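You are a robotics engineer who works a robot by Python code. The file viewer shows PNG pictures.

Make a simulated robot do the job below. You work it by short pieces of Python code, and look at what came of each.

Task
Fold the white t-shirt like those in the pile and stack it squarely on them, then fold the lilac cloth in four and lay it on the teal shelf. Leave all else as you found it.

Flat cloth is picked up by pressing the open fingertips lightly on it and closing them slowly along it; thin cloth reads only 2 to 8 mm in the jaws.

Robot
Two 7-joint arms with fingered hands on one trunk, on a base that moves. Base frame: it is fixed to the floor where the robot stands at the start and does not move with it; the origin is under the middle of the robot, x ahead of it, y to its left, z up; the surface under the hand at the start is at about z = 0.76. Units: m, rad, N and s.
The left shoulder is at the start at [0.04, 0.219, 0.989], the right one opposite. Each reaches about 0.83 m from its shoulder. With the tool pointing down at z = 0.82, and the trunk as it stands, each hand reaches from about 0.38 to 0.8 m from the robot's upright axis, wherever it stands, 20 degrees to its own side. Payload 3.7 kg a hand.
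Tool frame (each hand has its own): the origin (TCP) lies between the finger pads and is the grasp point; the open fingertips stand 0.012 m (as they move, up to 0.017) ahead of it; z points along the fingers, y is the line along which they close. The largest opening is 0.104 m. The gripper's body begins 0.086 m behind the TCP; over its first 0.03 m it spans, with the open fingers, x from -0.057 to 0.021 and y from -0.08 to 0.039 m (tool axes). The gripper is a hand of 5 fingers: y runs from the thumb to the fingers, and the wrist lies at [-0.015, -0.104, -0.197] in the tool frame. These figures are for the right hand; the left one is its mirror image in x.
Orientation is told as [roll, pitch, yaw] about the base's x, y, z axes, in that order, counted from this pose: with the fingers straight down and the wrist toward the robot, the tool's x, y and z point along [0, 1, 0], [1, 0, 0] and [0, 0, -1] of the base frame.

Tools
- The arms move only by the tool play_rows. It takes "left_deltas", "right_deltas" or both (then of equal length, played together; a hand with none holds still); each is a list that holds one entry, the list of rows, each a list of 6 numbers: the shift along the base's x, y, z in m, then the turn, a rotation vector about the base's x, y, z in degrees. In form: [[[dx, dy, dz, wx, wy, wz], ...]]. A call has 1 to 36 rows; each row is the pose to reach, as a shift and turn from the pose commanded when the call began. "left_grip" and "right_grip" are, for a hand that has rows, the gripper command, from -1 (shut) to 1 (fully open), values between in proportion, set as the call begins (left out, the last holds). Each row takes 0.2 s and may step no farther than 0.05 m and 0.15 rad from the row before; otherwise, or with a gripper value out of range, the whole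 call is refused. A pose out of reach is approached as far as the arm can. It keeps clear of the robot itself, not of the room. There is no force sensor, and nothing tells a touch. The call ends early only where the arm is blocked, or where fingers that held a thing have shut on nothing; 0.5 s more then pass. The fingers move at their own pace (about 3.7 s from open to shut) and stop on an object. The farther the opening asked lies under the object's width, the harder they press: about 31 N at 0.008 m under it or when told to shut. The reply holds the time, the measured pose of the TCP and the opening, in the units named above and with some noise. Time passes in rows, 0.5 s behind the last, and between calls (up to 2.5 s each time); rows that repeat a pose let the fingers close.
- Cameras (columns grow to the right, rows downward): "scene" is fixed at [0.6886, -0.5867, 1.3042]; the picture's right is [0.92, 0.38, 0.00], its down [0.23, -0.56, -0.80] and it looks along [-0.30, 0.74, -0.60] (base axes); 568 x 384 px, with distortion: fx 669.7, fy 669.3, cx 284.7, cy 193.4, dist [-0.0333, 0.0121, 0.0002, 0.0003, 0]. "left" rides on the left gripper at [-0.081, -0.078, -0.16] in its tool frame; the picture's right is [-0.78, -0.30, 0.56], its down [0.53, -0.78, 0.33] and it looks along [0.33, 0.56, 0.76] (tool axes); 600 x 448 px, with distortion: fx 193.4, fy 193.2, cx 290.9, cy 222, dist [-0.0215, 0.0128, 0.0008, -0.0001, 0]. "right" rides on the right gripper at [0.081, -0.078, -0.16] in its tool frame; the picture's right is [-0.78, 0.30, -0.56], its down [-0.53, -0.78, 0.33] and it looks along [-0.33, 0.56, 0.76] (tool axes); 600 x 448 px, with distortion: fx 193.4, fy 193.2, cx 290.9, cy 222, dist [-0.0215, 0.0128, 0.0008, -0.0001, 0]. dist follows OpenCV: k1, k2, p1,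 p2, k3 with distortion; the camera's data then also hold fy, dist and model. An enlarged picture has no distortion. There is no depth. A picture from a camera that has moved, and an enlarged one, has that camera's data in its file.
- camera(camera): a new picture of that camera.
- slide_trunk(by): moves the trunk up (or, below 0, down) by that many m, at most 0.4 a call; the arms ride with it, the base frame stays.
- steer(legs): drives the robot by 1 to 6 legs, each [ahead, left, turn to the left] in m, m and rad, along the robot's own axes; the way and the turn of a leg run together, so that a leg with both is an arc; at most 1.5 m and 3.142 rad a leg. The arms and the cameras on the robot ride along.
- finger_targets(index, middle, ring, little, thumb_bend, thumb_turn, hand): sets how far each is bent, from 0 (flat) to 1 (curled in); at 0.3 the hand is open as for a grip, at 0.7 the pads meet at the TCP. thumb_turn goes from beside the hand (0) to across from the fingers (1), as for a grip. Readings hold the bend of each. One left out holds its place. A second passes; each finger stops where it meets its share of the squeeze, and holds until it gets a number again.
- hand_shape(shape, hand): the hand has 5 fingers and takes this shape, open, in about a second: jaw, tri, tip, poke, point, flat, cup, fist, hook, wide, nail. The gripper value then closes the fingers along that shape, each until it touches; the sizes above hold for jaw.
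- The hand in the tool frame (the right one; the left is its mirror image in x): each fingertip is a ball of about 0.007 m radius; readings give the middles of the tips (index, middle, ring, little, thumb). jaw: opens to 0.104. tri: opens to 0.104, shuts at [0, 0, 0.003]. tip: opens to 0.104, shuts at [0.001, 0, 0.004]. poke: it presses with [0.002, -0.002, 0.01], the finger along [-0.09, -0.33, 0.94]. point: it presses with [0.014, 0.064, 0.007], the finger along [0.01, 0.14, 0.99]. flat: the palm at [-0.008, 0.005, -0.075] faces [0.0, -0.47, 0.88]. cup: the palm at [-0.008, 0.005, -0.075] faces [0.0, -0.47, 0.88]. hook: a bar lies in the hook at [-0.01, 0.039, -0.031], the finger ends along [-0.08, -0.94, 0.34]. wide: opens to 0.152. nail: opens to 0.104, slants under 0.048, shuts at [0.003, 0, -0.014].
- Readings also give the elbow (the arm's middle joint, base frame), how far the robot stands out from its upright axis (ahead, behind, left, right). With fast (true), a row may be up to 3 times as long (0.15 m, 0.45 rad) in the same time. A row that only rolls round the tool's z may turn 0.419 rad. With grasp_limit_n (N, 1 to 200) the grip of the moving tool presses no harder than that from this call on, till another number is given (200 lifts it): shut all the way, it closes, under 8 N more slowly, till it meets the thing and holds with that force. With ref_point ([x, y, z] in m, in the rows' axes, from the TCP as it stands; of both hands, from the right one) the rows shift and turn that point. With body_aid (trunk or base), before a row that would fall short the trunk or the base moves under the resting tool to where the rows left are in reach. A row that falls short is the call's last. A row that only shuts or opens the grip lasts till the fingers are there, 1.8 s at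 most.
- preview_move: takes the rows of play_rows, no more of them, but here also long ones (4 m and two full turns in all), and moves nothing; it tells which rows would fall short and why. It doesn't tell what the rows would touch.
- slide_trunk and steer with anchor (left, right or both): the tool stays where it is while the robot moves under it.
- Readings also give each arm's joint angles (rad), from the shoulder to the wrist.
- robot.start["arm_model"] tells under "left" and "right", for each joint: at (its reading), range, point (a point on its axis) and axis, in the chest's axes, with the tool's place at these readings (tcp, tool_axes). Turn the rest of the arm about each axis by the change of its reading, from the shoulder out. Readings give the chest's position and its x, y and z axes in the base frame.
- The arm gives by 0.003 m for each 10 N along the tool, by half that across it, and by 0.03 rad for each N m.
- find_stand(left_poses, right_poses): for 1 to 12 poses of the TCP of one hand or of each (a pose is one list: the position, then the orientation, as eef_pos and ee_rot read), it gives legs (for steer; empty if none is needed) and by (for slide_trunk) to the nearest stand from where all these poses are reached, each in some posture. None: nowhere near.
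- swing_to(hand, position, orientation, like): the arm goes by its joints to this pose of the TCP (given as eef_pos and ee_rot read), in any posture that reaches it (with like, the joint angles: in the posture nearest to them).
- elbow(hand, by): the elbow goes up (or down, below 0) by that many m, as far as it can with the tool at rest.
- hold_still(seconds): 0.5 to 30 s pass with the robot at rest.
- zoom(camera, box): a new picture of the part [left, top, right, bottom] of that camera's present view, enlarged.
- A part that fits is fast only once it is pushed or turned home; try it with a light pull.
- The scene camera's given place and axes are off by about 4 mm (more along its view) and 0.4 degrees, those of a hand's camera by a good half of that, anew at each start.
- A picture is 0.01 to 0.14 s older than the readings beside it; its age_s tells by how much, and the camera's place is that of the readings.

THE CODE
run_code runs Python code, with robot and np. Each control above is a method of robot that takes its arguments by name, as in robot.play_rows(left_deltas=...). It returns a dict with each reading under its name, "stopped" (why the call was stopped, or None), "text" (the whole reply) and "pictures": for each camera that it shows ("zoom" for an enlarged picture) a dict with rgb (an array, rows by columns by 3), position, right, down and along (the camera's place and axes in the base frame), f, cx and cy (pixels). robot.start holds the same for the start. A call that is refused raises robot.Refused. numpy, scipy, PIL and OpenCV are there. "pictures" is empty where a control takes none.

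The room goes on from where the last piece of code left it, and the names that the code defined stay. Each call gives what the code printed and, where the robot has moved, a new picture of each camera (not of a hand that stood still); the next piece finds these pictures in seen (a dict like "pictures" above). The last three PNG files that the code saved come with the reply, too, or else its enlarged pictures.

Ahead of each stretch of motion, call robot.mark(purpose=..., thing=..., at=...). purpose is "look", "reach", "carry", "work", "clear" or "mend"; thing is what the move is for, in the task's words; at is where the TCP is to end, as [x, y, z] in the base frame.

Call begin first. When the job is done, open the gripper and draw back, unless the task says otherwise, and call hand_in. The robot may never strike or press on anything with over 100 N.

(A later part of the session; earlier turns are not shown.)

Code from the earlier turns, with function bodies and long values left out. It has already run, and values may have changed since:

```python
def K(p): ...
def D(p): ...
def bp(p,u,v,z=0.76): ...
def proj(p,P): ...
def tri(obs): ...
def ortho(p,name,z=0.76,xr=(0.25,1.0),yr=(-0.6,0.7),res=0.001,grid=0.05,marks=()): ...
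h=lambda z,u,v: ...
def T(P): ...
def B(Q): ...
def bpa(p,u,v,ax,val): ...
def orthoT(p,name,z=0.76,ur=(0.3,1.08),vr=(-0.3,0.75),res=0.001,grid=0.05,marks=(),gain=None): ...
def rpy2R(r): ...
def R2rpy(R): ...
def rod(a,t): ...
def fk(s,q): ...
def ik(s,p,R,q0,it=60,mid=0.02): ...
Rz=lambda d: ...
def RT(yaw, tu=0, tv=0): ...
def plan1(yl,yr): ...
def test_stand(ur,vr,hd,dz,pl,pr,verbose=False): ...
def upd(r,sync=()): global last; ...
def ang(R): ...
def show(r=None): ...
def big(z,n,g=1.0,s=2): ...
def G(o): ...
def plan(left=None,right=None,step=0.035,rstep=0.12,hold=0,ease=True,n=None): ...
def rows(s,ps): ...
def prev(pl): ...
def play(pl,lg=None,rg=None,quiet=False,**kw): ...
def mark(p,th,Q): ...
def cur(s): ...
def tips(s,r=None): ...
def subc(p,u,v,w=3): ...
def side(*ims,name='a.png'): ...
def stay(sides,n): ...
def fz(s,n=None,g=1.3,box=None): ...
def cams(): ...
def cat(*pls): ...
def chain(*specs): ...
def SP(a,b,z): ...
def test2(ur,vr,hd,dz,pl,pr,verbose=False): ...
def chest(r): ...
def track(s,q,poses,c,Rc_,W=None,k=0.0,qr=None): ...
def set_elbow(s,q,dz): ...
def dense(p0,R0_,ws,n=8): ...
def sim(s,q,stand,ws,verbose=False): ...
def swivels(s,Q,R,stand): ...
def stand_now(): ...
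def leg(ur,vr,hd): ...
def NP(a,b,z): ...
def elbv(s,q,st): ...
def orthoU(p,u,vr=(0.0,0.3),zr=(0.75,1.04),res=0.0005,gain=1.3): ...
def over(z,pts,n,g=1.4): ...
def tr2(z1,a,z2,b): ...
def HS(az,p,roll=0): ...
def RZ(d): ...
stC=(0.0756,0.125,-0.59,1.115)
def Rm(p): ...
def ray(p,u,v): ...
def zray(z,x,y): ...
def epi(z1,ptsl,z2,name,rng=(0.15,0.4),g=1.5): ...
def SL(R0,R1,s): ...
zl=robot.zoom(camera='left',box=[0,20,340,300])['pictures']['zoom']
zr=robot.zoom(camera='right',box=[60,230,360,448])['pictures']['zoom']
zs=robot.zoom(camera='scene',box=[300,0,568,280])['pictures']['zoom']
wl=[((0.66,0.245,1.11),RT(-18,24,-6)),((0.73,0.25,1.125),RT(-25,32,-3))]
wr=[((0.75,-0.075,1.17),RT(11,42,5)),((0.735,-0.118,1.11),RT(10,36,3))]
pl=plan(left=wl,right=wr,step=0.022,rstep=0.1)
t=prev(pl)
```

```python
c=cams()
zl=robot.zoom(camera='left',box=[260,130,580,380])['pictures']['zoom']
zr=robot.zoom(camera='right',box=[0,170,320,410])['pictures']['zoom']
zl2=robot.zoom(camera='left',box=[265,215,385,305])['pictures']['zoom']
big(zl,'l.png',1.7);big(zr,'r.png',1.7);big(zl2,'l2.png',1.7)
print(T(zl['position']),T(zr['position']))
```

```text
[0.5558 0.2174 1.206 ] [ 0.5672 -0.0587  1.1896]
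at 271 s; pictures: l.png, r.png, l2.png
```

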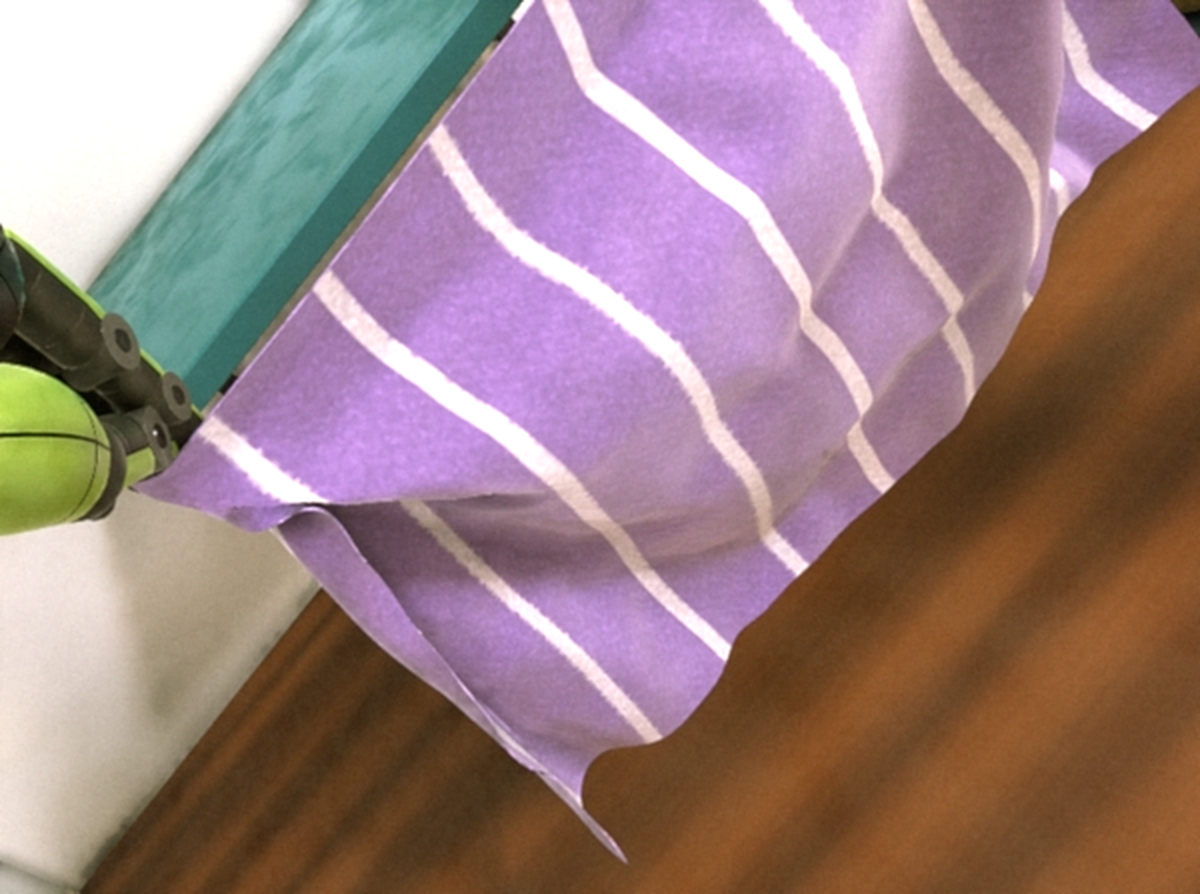

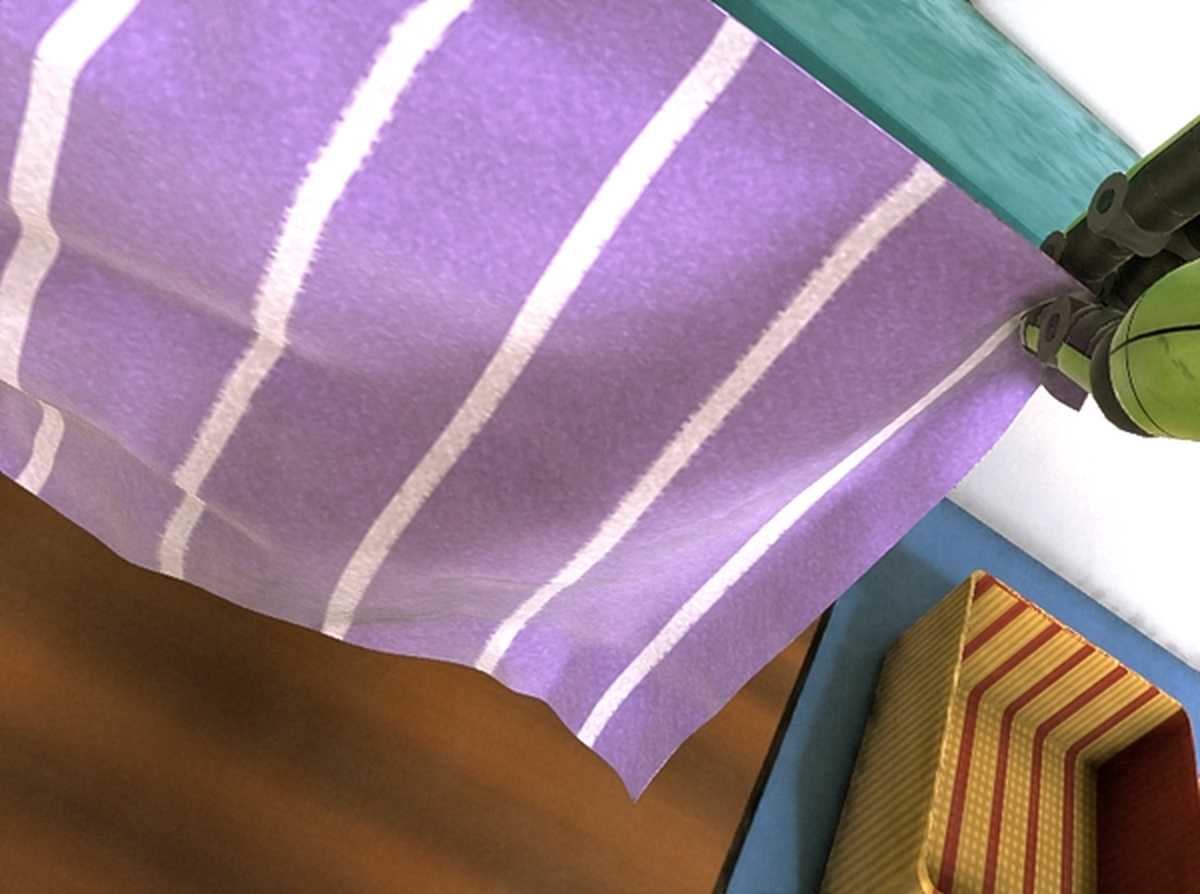

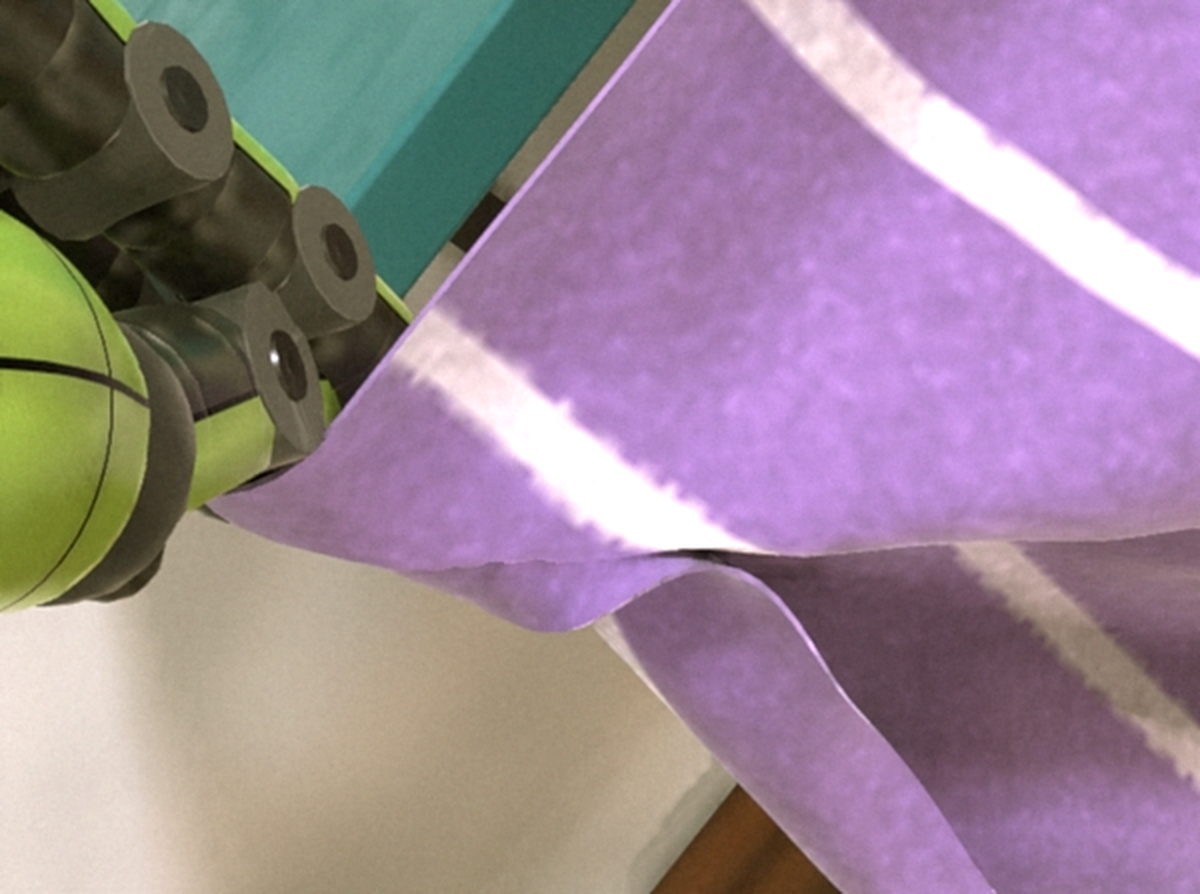

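```python
for n,a,b in [('s7bot',None,None)]: pass
pl_,pr_=c['left'],c['right']
for n,a,b in [('s8bot',(592,163),(157,368)),('s7bot',(553,183),(131,352)),('s6bot',(534,209),(94,339)),('s5bot',(518,237),(49,321))]:
    P,e=tri([(pl_,*a),(pr_,*b)]); print(n,np.round(T(P),3),np.round(e[0],4))
for yaw,tu,tv in [(50,28,-12),(65,25,-15),(80,20,-20)]:
    wl=[((0.73,0.255,1.11),RT(yaw,tu,tv)),((0.68,0.255,1.02),RT(yaw,tu-5,tv)),((0.54,0.255,0.89),RT(yaw,tu-12,tv)),((0.73,0.255,0.79),RT(yaw,tu-5,tv))]
    print(sim('left',last['left_joint angles'],stC,wl,verbose=True)[1])
```

```text
s8bot [ 0.75  -0.106  0.841] 0.0003
s7bot [ 0.756 -0.063  0.847] 0.0061
s6bot [ 0.752 -0.016  0.845] 0.0069
s5bot [0.746 0.036 0.845] 0.0049
   [ 1.41  0.26 -0.82  1.43  0.3  -1.85  1.59] [0.43 0.41 1.08] [0.57 0.22 1.26] 0.0
   [ 1.21  0.35 -0.84  1.69  0.31 -1.94  1.68] [0.41 0.44 1.02] [0.53 0.22 1.18] 0.0
   [ 0.97  0.55 -1.09  2.18  0.4  -2.01  2.07] [0.35 0.49 0.97] [0.41 0.22 1.07] 0.014
   [ 1.    0.36 -1.19  1.33  0.2  -1.37  1.98] [0.38 0.44 0.96] [0.58 0.22 0.95] 0.0
l: err 0.014 mg 0.00(j6) elb vmax 0.50 zmin 0.96
   [ 1.47  0.18 -0.77  1.25  0.33 -1.96  1.75] [0.43 0.38 1.1 ] [0.59 0.22 1.28] 0.0
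   [ 1.29  0.3  -0.86  1.55  0.44 -2.01  1.91] [0.42 0.42 1.04] [0.56 0.22 1.2 ] 0.008
   [ 1.23  0.58 -1.29  2.07  0.79 -2.01  2.49] [0.38 0.5  1.03] [0.44 0.22 1.09] 0.003
   [ 1.19  0.34 -1.41  1.21  0.54 -1.41  2.24] [0.4  0.43 1.01] [0.61 0.22 0.97] 0.0
l: err 0.015 mg 0.00(j6) elb vmax 0.50 zmin 1.01
   [ 1.57  0.1  -0.71  0.97  0.43 -2.01  1.89] [0.43 0.36 1.13] [0.63 0.22 1.31] 0.006
   [ 1.47  0.32 -1.02  1.34  0.82 -2.01  2.2 ] [0.42 0.43 1.09] [0.59 0.23 1.22] 0.006
   [ 1.27  0.57 -1.25  1.93  1.06 -2.01  2.66] [0.38 0.5  1.04] [0.48 0.23 1.1 ] 0.0
   [ 1.25  0.27 -1.37  1.01  0.79 -1.46  2.27] [0.41 0.41 1.02] [0.64 0.23 0.99] 0.0
l: err 0.014 mg 0.00(j6) elb vmax 0.50 zmin 1.02
at 271 s; pictures: none, as the robot has not moved
```

```python
for yaw,tu,tv in [(55,36,-18)]:
    wl=[((0.735,0.257,1.075),RT(yaw,tu,tv)),((0.68,0.255,1.0),RT(yaw,tu-3,tv)),((0.55,0.255,0.89),RT(yaw,tu-8,tv)),((0.73,0.255,0.79),RT(yaw,tu-12,tv))]
    print(sim('left',last['left_joint angles'],stC,wl,verbose=True)[1])
pl=plan(left=wl[:1],right=[((0.737,-0.118,1.058),RT(8,32,3))],step=0.022,rstep=0.13)
t=prev(pl); print(t[:60])
mark('work','lilac cloth',(0.735,0.257,1.075))
if 'every row' in t: r=play(pl)
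```

```text
[ 1.24  0.3  -0.76  1.56  0.19 -1.76  1.76] [0.41 0.42 1.03] [0.56 0.23 1.21] 0.0
   [ 1.04  0.37 -0.79  1.82  0.16 -1.84  1.85] [0.38 0.44 0.98] [0.51 0.23 1.14] 0.0
   [ 0.7   0.5  -0.9   2.24  0.05 -1.98  2.02] [0.31 0.48 0.91] [0.39 0.23 1.04] 0.0
   [ 0.85  0.31 -0.91  1.34  0.11 -1.37  1.91] [0.36 0.42 0.92] [0.58 0.24 0.96] 0.0
l: err 0.000 mg 0.02(j6) elb vmax 0.50 zmin 0.91
PREVIEW 13 rows: every row is in reach
left fingertips at the last pose, as now bent (base frame): [[0.784, -0.043, 1.077], [0.778, -0.031, 1.063], [0.767, -0.019, 1.057], [0.758, -0.002, 1.057], [0.781, -0.035, 1.074]]
right fingertips at the last pose, as now bent (base frame): [[0.65, -0.381, 1.057], [0.637, -0.398, 1.055], [0.631, -0.414, 1.059], [0.624, -0.426, 1.071], [0.642, -0.386, 1.058]]
every row is in reach
left fingertips at the last pose, as n
t 275.0 stopped None robot [0.1172, 0.0874, -0.396] chest [0.1211, 0.0893, 1.1156]
  left [0.7354 0.2575 1.0755] cmd [0.735 0.257 1.075] yaw 57 z [ 0.58 -0.29 -0.76] open 0.0 q [1.239, 0.281, -0.749, 1.573, 0.178, -1.772, 1.756] elb [0.41 0.42 1.03]
  right [ 0.737  -0.1183  1.0586] cmd [ 0.737 -0.118  1.058] yaw 8 z [ 0.53  0.05 -0.85] open 0.0 q [1.318, 0.876, -1.026, 1.679, 0.712, -0.935, 0.7] elb [ 0.33 -0.32  1.07]
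at 275 s; pictures: scene, right, left
```

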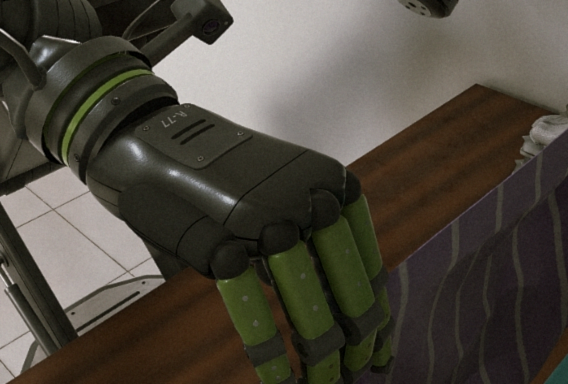

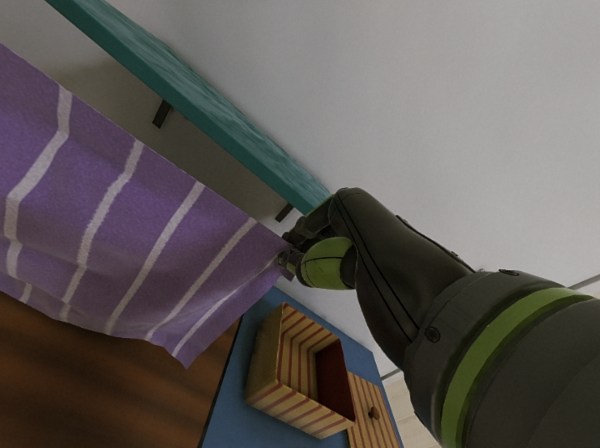

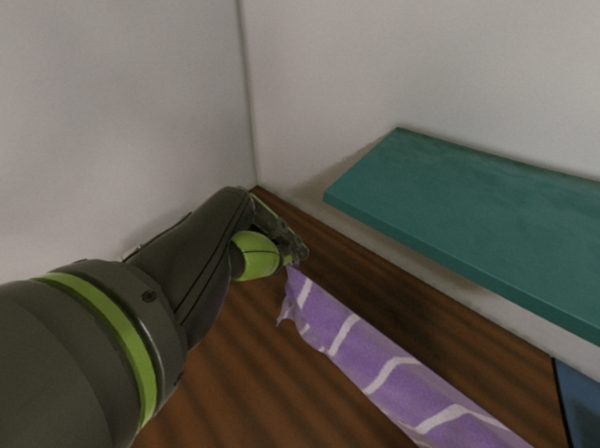

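```python
c=cams()
zl=robot.zoom(camera='left',box=[235,240,415,380])['pictures']['zoom']
zr=robot.zoom(camera='right',box=[0,170,320,410])['pictures']['zoom']
big(zl,'l.png',1.7);big(zr,'r.png',1.7)
print(T(zl['position']))
o=orthoT(c['left'],'o.png',z=0.79,ur=(0.6,0.85),vr=(-0.15,0.35),res=0.0005,grid=0.025,gain=1.6)
```

```text
[0.6498 0.2014 1.2405]
at 275 s; pictures: l.png, r.png, o.png
```

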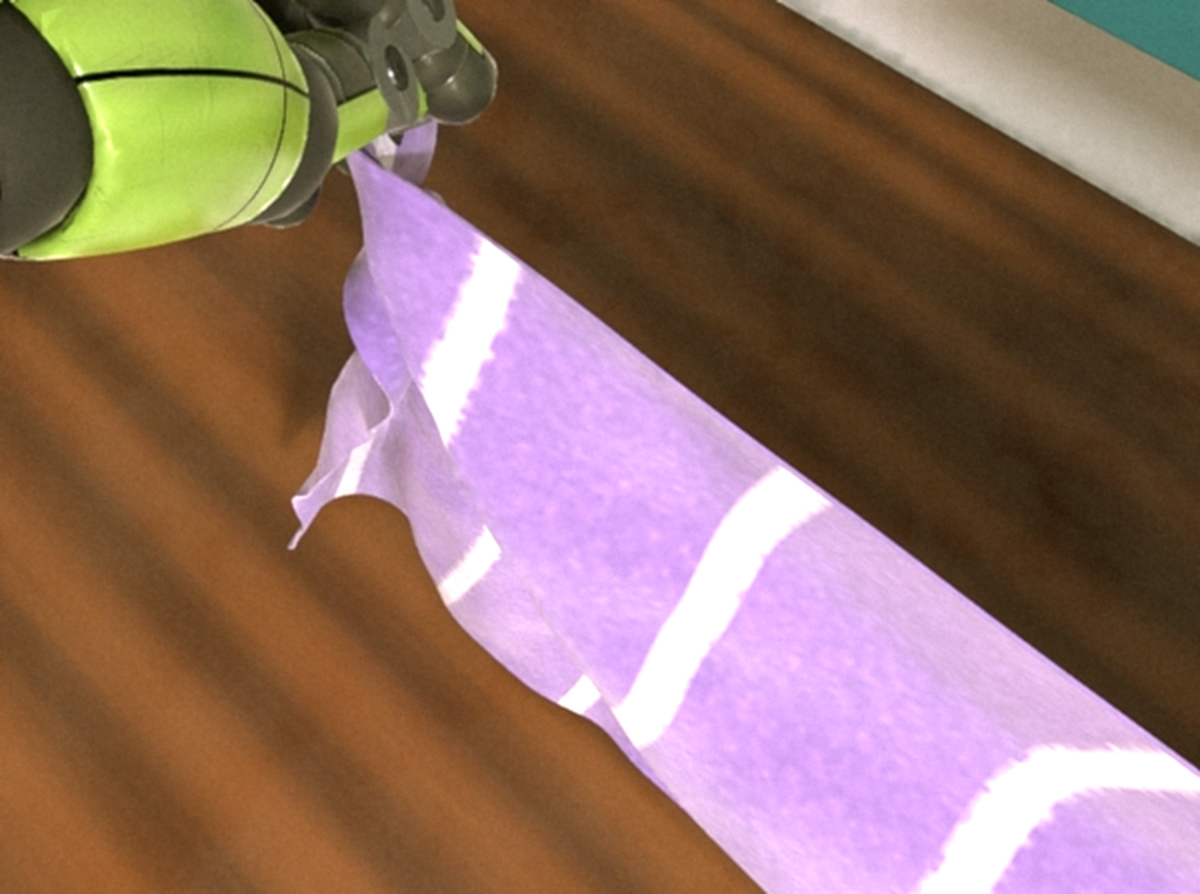

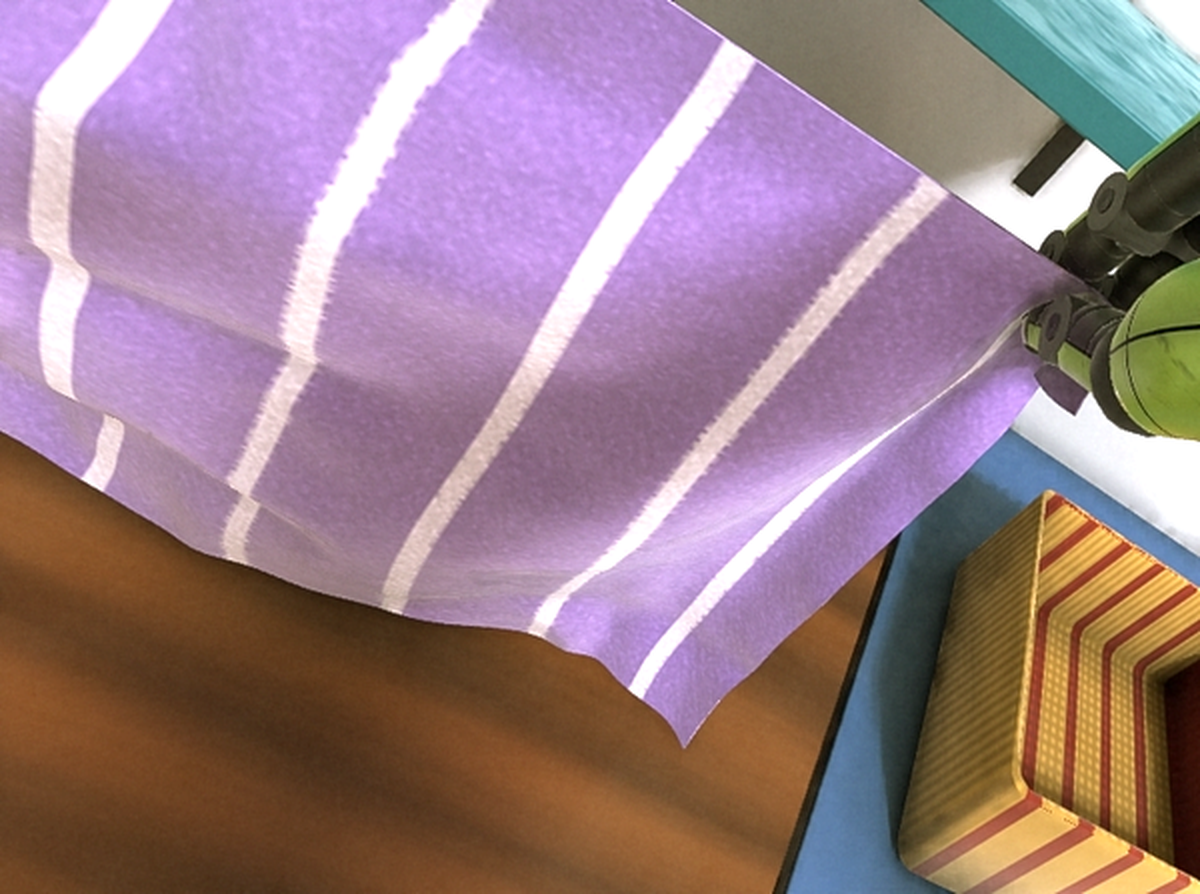

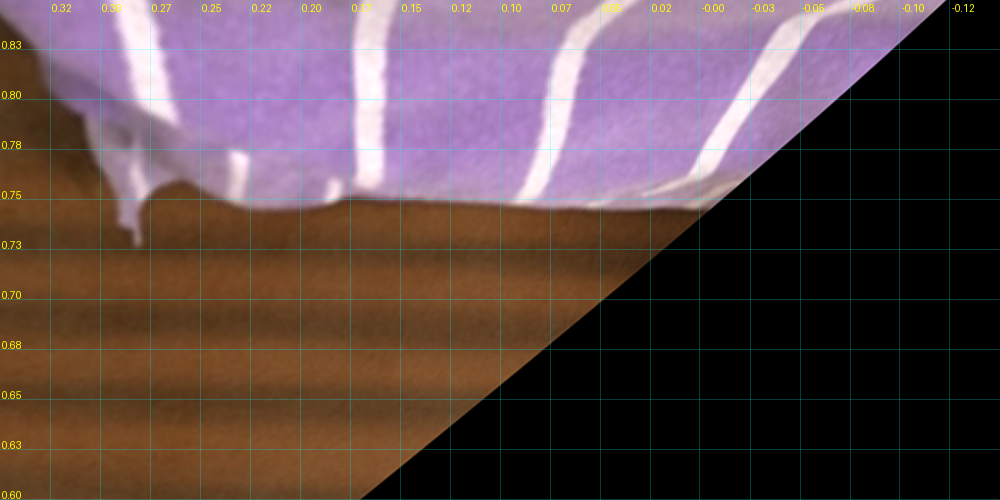

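```python
def two(u,vl,z,Rl,Rr,w=0.377,dz=0.016): return ((u,vl,z+dz),Rl),((u,vl-w,z),Rr)
W=[two(0.755,0.285,1.04,RT(55,36,-18),RT(8,30,3)),two(0.735,0.288,1.02,RT(55,36,-18),RT(8,29,3)),two(0.675,0.255,0.988,RT(52,35,-18),RT(8,25,3)),two(0.60,0.245,0.955,RT(46,33,-18),RT(8,20,3))]
wl=[w[0] for w in W]; wr=[w[1] for w in W]
print(sim('left',last['left_joint angles'],stC,wl+[((0.535,0.245,0.89),RT(38,28,-18))],verbose=True)[1])
pl=plan(left=wl,right=wr,step=0.014,rstep=0.1)
t=prev(pl); print(t[:60])
mark('work','lilac cloth',(0.60,0.245,0.971))
if 'every row' in t: r=play(pl)
c=cams()
a=orthoT(c['left'],'o1.png',z=0.761,ur=(0.55,0.85),vr=(-0.2,0.35),res=0.0006,grid=0.025,gain=1.6)
b=orthoT(c['right'],'o2.png',z=0.761,ur=(0.55,0.85),vr=(-0.2,0.35),res=0.0006,grid=0.025,gain=1.6)
```

```text
[ 1.2   0.34 -0.73  1.51  0.19 -1.66  1.73] [0.41 0.43 1.02] [0.58 0.26 1.19] 0.0
   [ 1.13  0.38 -0.73  1.63  0.18 -1.69  1.76] [0.4  0.45 1.  ] [0.56 0.26 1.17] 0.0
   [ 1.02  0.4  -0.79  1.87  0.13 -1.82  1.83] [0.38 0.45 0.97] [0.49 0.24 1.13] 0.0
   [ 0.89  0.47 -0.86  2.17  0.09 -1.92  1.85] [0.35 0.47 0.94] [0.42 0.23 1.1 ] 0.0
   [ 0.69  0.61 -1.    2.34 -0.01 -1.82  1.88] [0.3  0.51 0.91] [0.36 0.25 1.03] 0.0
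l: err 0.000 mg 0.09(j6) elb vmax 0.51 zmin 0.91
PREVIEW 18 rows: every row is in reach
left fingertips at the last pose, as now bent (base frame): [[0.653, -0.005, 0.972], [0.649, 0.01, 0.959], [0.64, 0.023, 0.954], [0.633, 0.041, 0.955], [0.654, 0.005, 0.971]]
right fingertips at the last pose, as now bent (base frame): [[0.518, -0.343, 0.953], [0.502, -0.358, 0.951], [0.499, -0.375, 0.955], [0.494, -0.388, 0.967], [0.509, -0.347, 0.954]]
every row is in reach
left fingertips at the last pose, as n
t 279.3 stopped None robot [0.1172, 0.0874, -0.396] chest [0.1197, 0.0896, 1.1159]
  left [0.599  0.2458 0.9706] cmd [0.6   0.245 0.971] yaw 49 z [ 0.53 -0.29 -0.79] open 0.0 q [0.895, 0.461, -0.864, 2.171, 0.091, -1.925, 1.852] elb [0.35 0.47 0.94]
  right [ 0.5997 -0.1323  0.9555] cmd [ 0.6   -0.132  0.955] yaw 8 z [ 0.34  0.05 -0.94] open 0.0 q [1.08, 1.197, -1.035, 2.131, 0.735, -1.004, 0.899] elb [ 0.23 -0.38  1.06]
at 280 s; pictures: scene, right, left, o1.png, o2.png
```

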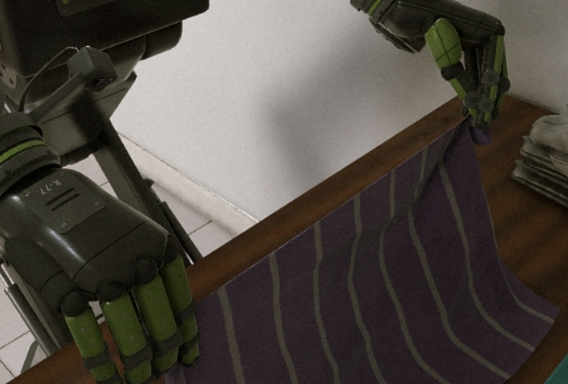

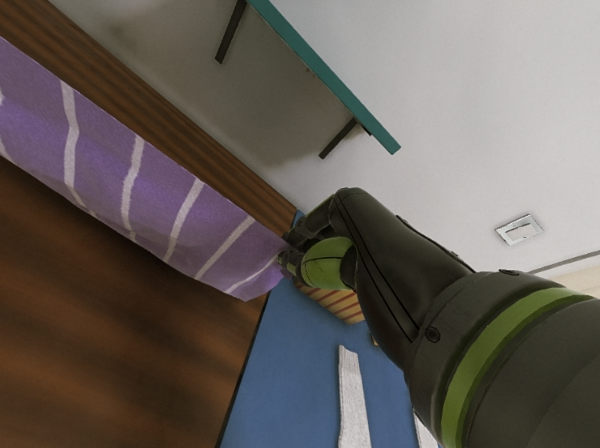

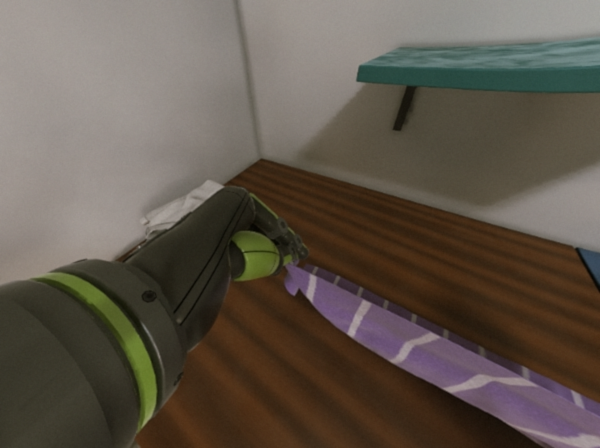

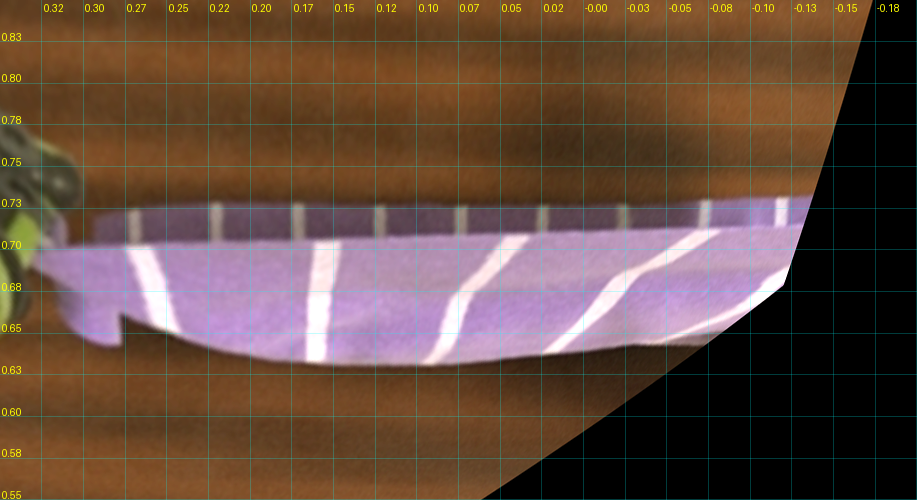

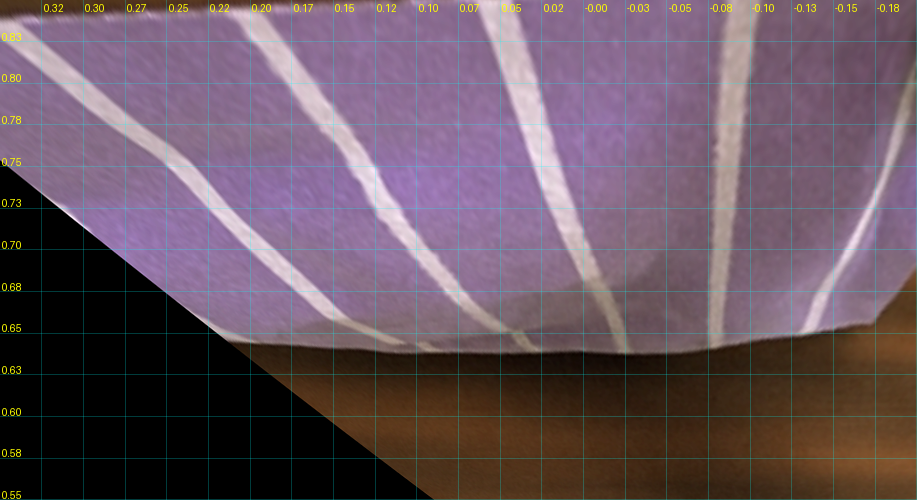

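```python
W=[two(0.565,0.255,0.915,RT(42,30,-18),RT(8,16,3),w=0.379),two(0.545,0.263,0.872,RT(40,28,-18),RT(8,14,3),w=0.38)]
wl=[w[0] for w in W]; wr=[w[1] for w in W]
pl=plan(left=wl,right=wr,step=0.016,rstep=0.1)
t=prev(pl); print(t[:60])
mark('work','lilac cloth',(0.545,0.263,0.888))
if 'every row' in t: r=play(pl)
c=cams()
a=orthoT(c['left'],'o1.png',z=0.761,ur=(0.5,0.8),vr=(-0.2,0.35),res=0.0006,grid=0.025,gain=1.6)
b=orthoT(c['scene'],'o2.png',z=0.761,ur=(0.5,0.8),vr=(-0.2,0.35),res=0.0006,grid=0.025,gain=1.9)
zs=robot.zoom(camera='scene',box=[330,120,568,384])['pictures']['zoom']; big(zs,'s.png',1.9)
```

```text
PREVIEW 8 rows: every row is in reach
left fingertips at the last pose, as now bent (base frame): [[0.608, 0.032, 0.888], [0.605, 0.048, 0.876], [0.598, 0.062, 0.873], [0.593, 0.081, 0.876], [0.61, 0.042, 0.888]]
right fingertips at the last pose, as now bent (base frame): [[0.473, -0.308, 0.869], [0.456, -0.324, 0.869], [0.453, -0.34, 0.872], [0.45, -0.354, 0.884], [0.464, -0.312, 0.872]]
every row is in reach
left fingertips at the last pose, as n
t 281.8 stopped None robot [0.1172, 0.0874, -0.396] chest [0.1193, 0.0901, 1.1151]
  left [0.5442 0.2639 0.8876] cmd [0.545 0.263 0.888] yaw 43 z [ 0.46 -0.3  -0.83] open 0.0 q [0.67, 0.635, -0.951, 2.323, 0.019, -1.791, 1.888] elb [0.29 0.52 0.92]
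  right [ 0.5445 -0.1172  0.8728] cmd [ 0.545 -0.117  0.872] yaw 8 z [ 0.24  0.05 -0.97] open 0.0 q [0.89, 1.236, -1.1, 2.25, 0.559, -0.991, 1.058] elb [ 0.21 -0.38  1.05]
at 282 s; pictures: scene, right, left, o1.png, o2.png, s.png
```

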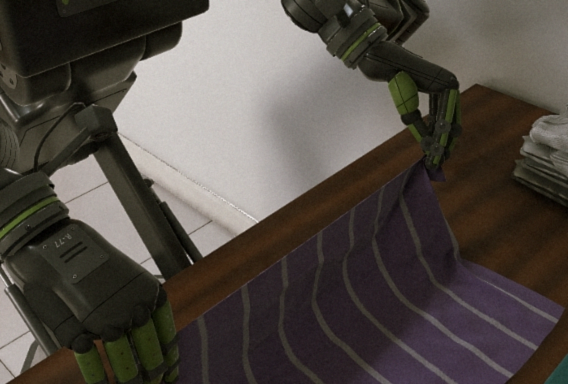

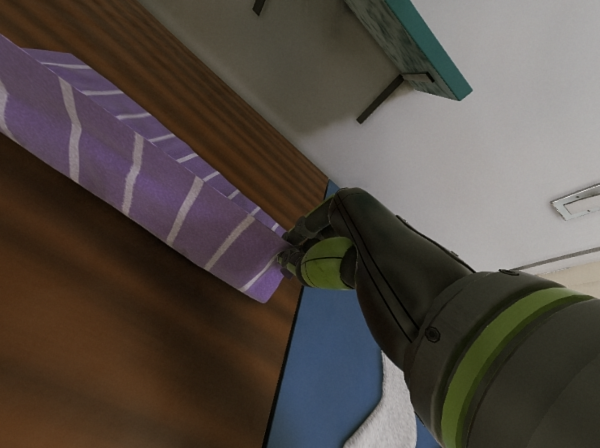

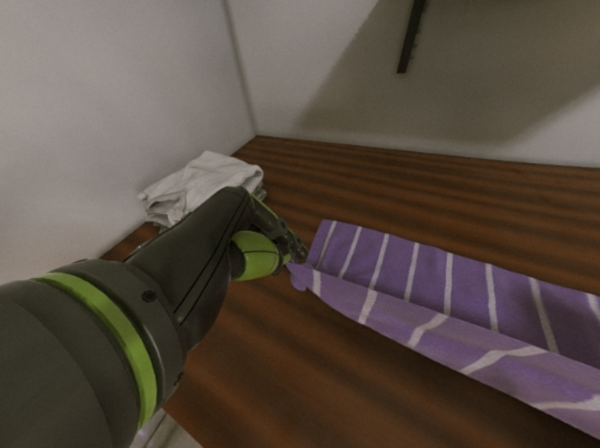

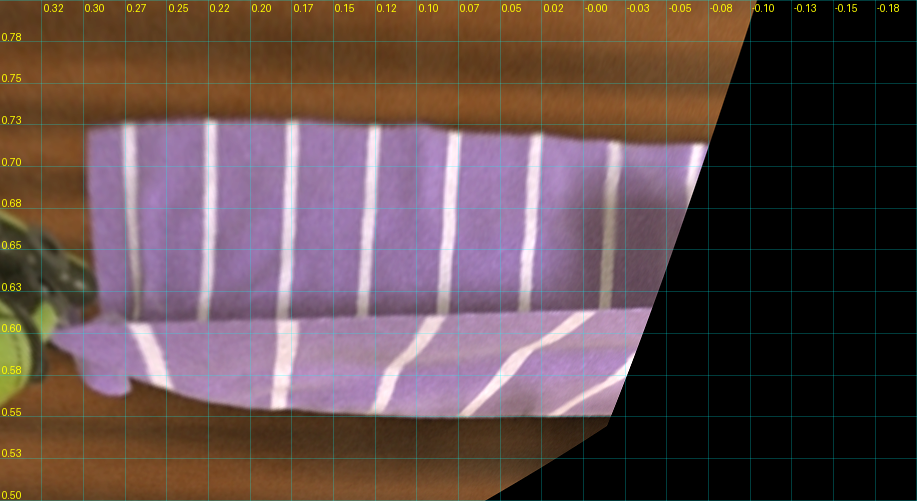

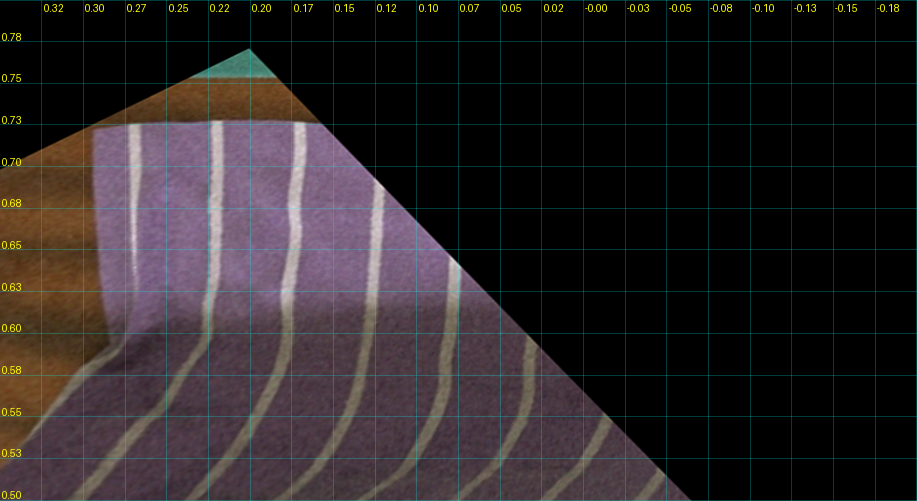

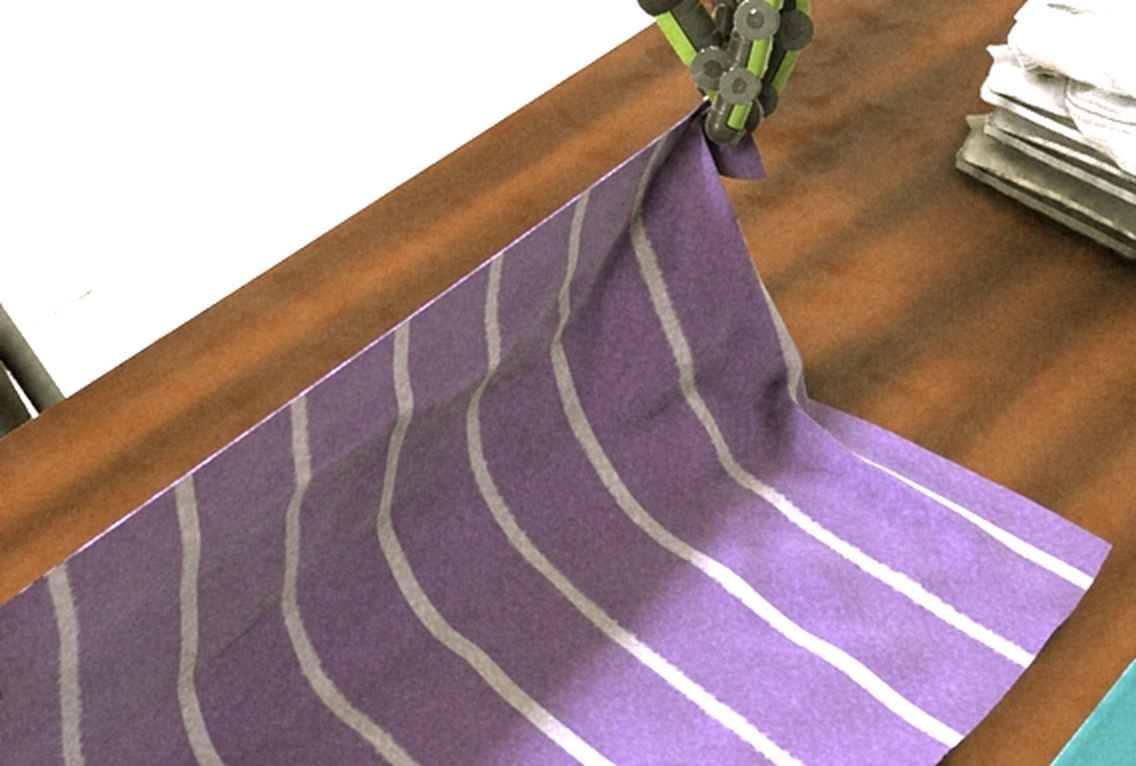

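```python
wl=[((0.565,0.266,0.865),RT(40,27,-17)),((0.635,0.268,0.84),RT(45,25,-14)),((0.69,0.268,0.803),RT(50,20,-10))]
wr=[((0.56,-0.115,0.855),RT(8,13,3)),((0.625,-0.113,0.83),RT(6,12,2)),((0.672,-0.113,0.795),RT(5,10,0))]
pl=plan(left=wl,right=wr,step=0.016,rstep=0.1)
t=prev(pl); print(t[:60])
mark('work','lilac cloth',(0.69,0.268,0.803))
if 'every row' in t: r=play(pl)
c=cams()
kwc=dict(z=0.763,ur=(0.5,0.8),vr=(-0.2,0.35),res=0.0006,grid=0.025)
a=orthoT(c['left'],'o1.png',gain=1.6,**kwc)
b=orthoT(c['right'],'o2.png',gain=1.6,**kwc)
zs=robot.zoom(camera='scene',box=[250,150,568,384])['pictures']['zoom']; big(zs,'s.png',1.7)
```

```text
PREVIEW 12 rows: every row is in reach
left fingertips at the last pose, as now bent (base frame): [[0.744, -0.017, 0.803], [0.737, -0.002, 0.794], [0.728, 0.013, 0.793], [0.721, 0.029, 0.798], [0.748, -0.005, 0.803]]
right fingertips at the last pose, as now bent (base frame): [[0.592, -0.353, 0.791], [0.575, -0.367, 0.793], [0.571, -0.384, 0.796], [0.568, -0.398, 0.808], [0.583, -0.356, 0.795]]
every row is in reach
left fingertips at the last pose, as n
t 285.2 stopped None robot [0.1172, 0.0874, -0.396] chest [0.1206, 0.0894, 1.1159]
  left [0.6892 0.2689 0.8032] cmd [0.69  0.268 0.803] yaw 51 z [ 0.34 -0.17 -0.93] open 0.0 q [0.841, 0.367, -0.963, 1.541, 0.079, -1.562, 1.801] elb [0.35 0.45 0.92]
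  right [ 0.6717 -0.1126  0.7963] cmd [ 0.672 -0.113  0.795] yaw 5 z [ 0.18  0.   -0.98] open 0.0 q [0.984, 0.852, -1.199, 1.642, 0.586, -0.899, 0.864] elb [ 0.3  -0.32  1.  ]
at 285 s; pictures: scene, right, left, o1.png, o2.png, s.png
```

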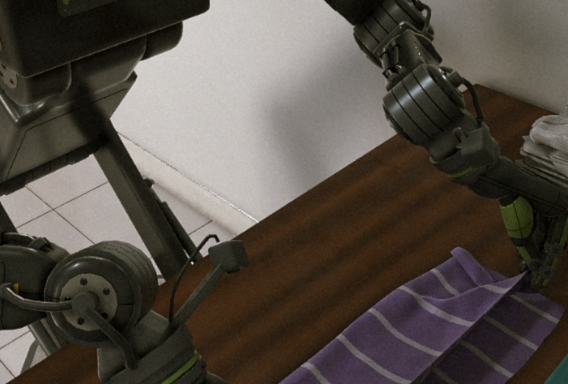

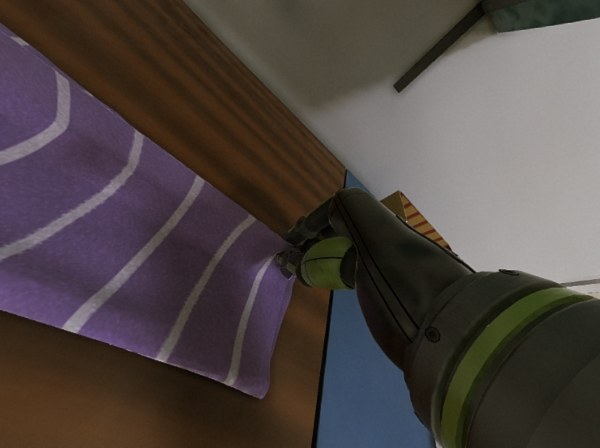

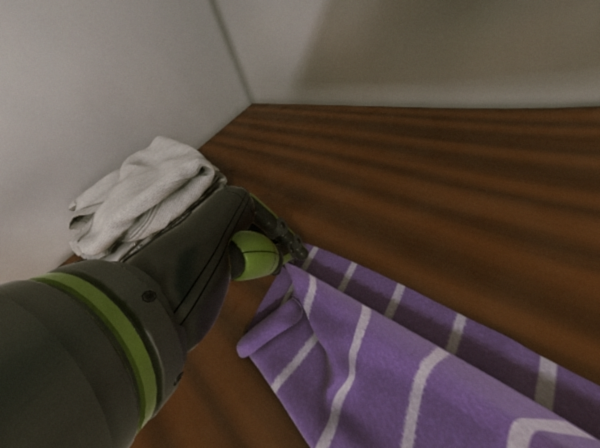

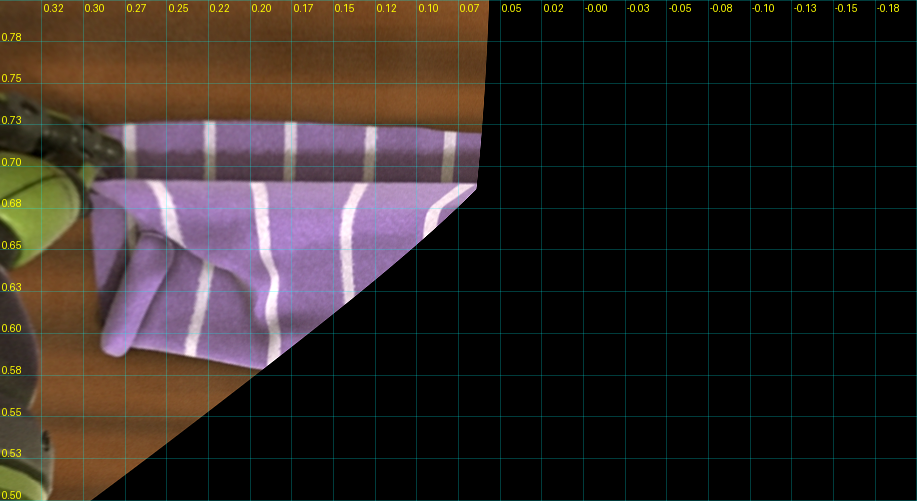

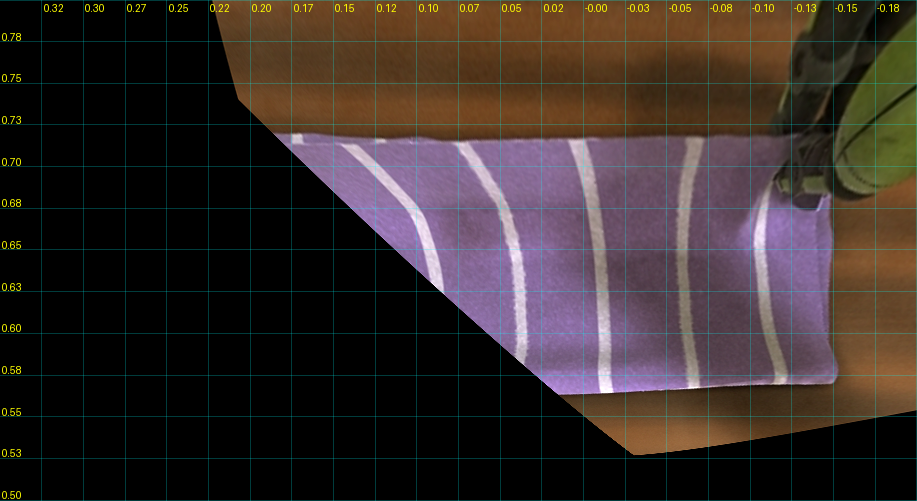

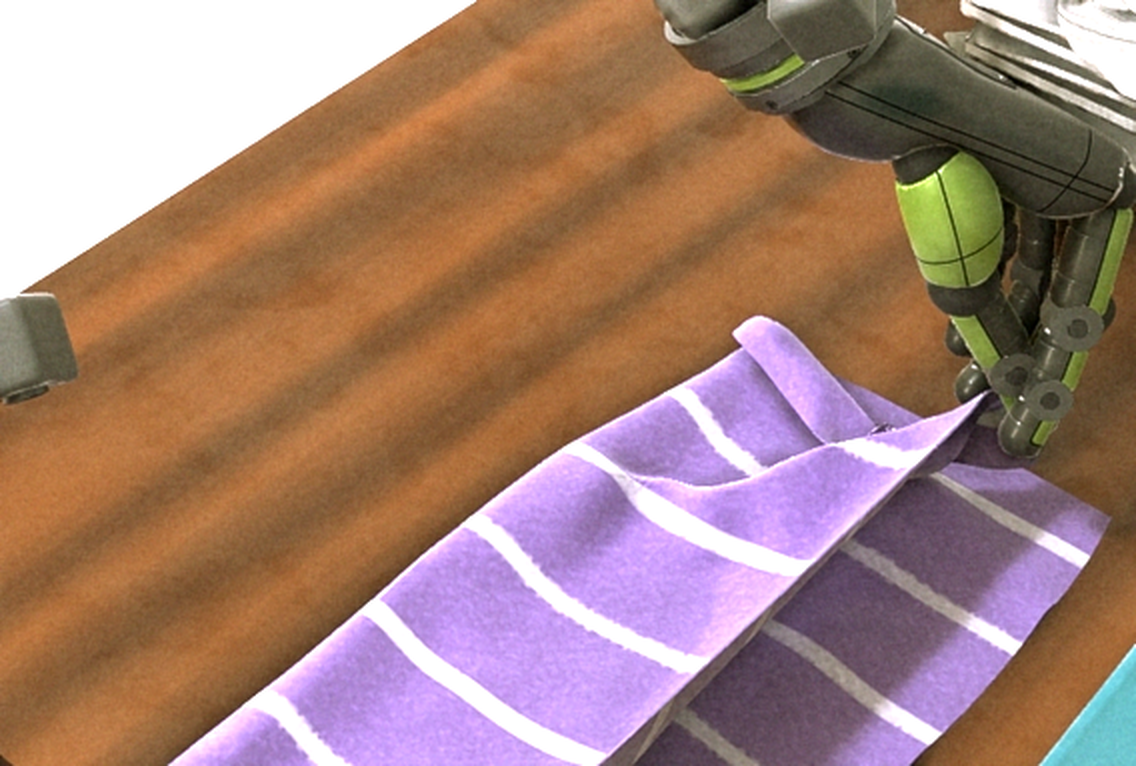

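```python
q0=last['left_joint angles']
for yaw,tu,tv in [(85,22,-10),(100,25,-10),(115,28,-15),(125,30,-20),(135,30,-30),(115,25,0)]:
    qq,m=sim('left',q0,stC,[((0.70,0.27,0.81),RT(yaw*0.5+25,22,-10)),((0.712,0.272,0.80),RT(yaw,tu,tv))])
    print(yaw,tu,tv,m,np.round(qq,2))
```

```text
85 22 -10 l: err 0.000 mg 0.26(j6) elb vmax 0.44 zmin 0.92 [ 0.92  0.14 -0.79  1.17  0.06 -1.75  2.15]
100 25 -10 l: err 0.000 mg 0.20(j6) elb vmax 0.43 zmin 0.92 [ 0.94  0.07 -0.7   1.07  0.05 -1.81  2.33]
115 28 -15 l: err 0.000 mg 0.19(j6) elb vmax 0.43 zmin 0.92 [ 0.94  0.05 -0.55  1.04  0.11 -1.82  2.48]
125 30 -20 l: err 0.000 mg 0.17(j6) elb vmax 0.43 zmin 0.92 [ 0.93  0.05 -0.43  1.04  0.17 -1.82  2.57]
135 30 -30 l: err 0.000 mg 0.15(j6) elb vmax 0.43 zmin 0.92 [ 0.93  0.06 -0.27  0.99  0.31 -1.81  2.58]
115 25 0 l: err 0.000 mg 0.14(j6) elb vmax 0.43 zmin 0.92 [ 1.05 -0.07 -0.68  0.77 -0.03 -1.86  2.54]
at 285 s; pictures: none, as the robot has not moved
```

```python
wl=[((0.70,0.272,0.812),RT(92,23,-13)),((0.714,0.274,0.80),RT(135,25,-22))]
wr=[((0.68,-0.113,0.79),RT(5,9,0)),((0.688,-0.113,0.783),RT(5,8,0))]
print(sim('left',q0,stC,wl,verbose=True)[1])
pl=plan(left=wl,right=wr,step=0.016,rstep=0.13)
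t=prev(pl); print(t[:260])
mark('work','lilac cloth',(0.714,0.274,0.80))
if 'every row' in t: r=play(pl)
c=cams()
a=orthoT(c['left'],'o1.png',gain=1.6,**kwc)
b=orthoT(c['right'],'o2.png',gain=1.6,**kwc)
zs=robot.zoom(camera='scene',box=[380,200,568,384])['pictures']['zoom']; big(zs,'s.png',1.7)
```

```text
[ 0.91  0.14 -0.72  1.24  0.09 -1.83  2.22] [0.38 0.37 0.93] [0.61 0.21 1.01] 0.0
   [ 1.05  0.01 -0.35  0.79  0.25 -1.84  2.6 ] [0.4  0.34 0.97] [0.68 0.27 1.02] 0.0
l: err 0.000 mg 0.15(j6) elb vmax 0.43 zmin 0.92
PREVIEW 13 rows: every row is in reach
left fingertips at the last pose, as now bent (base frame): [[0.772, -0.013, 0.798], [0.755, -0.021, 0.795], [0.739, -0.025, 0.799], [0.722, -0.024, 0.807], [0.761, -0.008, 0.795]]
right fingertips at the last pose, as now bent (base frame): [[0.607, -0.359, 0.779], [0.589, -0.373, 0.781], [0.586, -0.39, 0.784], [0.583, -0.404, 0.796], [0.599, -0.363, 0.783]]
every row is in reach
left fingertips at the last pose, as now bent (base frame): [[0.772, -0.013, 0.798], [0.755, -0.021, 0.795], [0.739, -0.025, 0.799], [0.722, -0.024, 0.807], [0.761, -0.008, 0.795]]
right fingertips at the last pose, as now bent (base fram
t 288.3 stopped None robot [0.1172, 0.0874, -0.396] chest [0.1209, 0.0889, 1.1147]
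  left [0.714  0.2743 0.8002] cmd [0.714 0.274 0.8  ] yaw 134 z [ 0.41 -0.36 -0.84] open 0.0 q [1.047, 0.005, -0.354, 0.806, 0.253, -1.85, 2.611] elb [0.4  0.34 0.97]
  right [ 0.6877 -0.1132  0.7829] cmd [ 0.688 -0.113  0.783] yaw 5 z [ 0.14  0.   -0.99] open 0.0 q [1.004, 0.794, -1.208, 1.534, 0.635, -0.885, 0.806] elb [ 0.32 -0.3   1.  ]
at 288 s; pictures: scene, right, left, o1.png, o2.png, s.png
```

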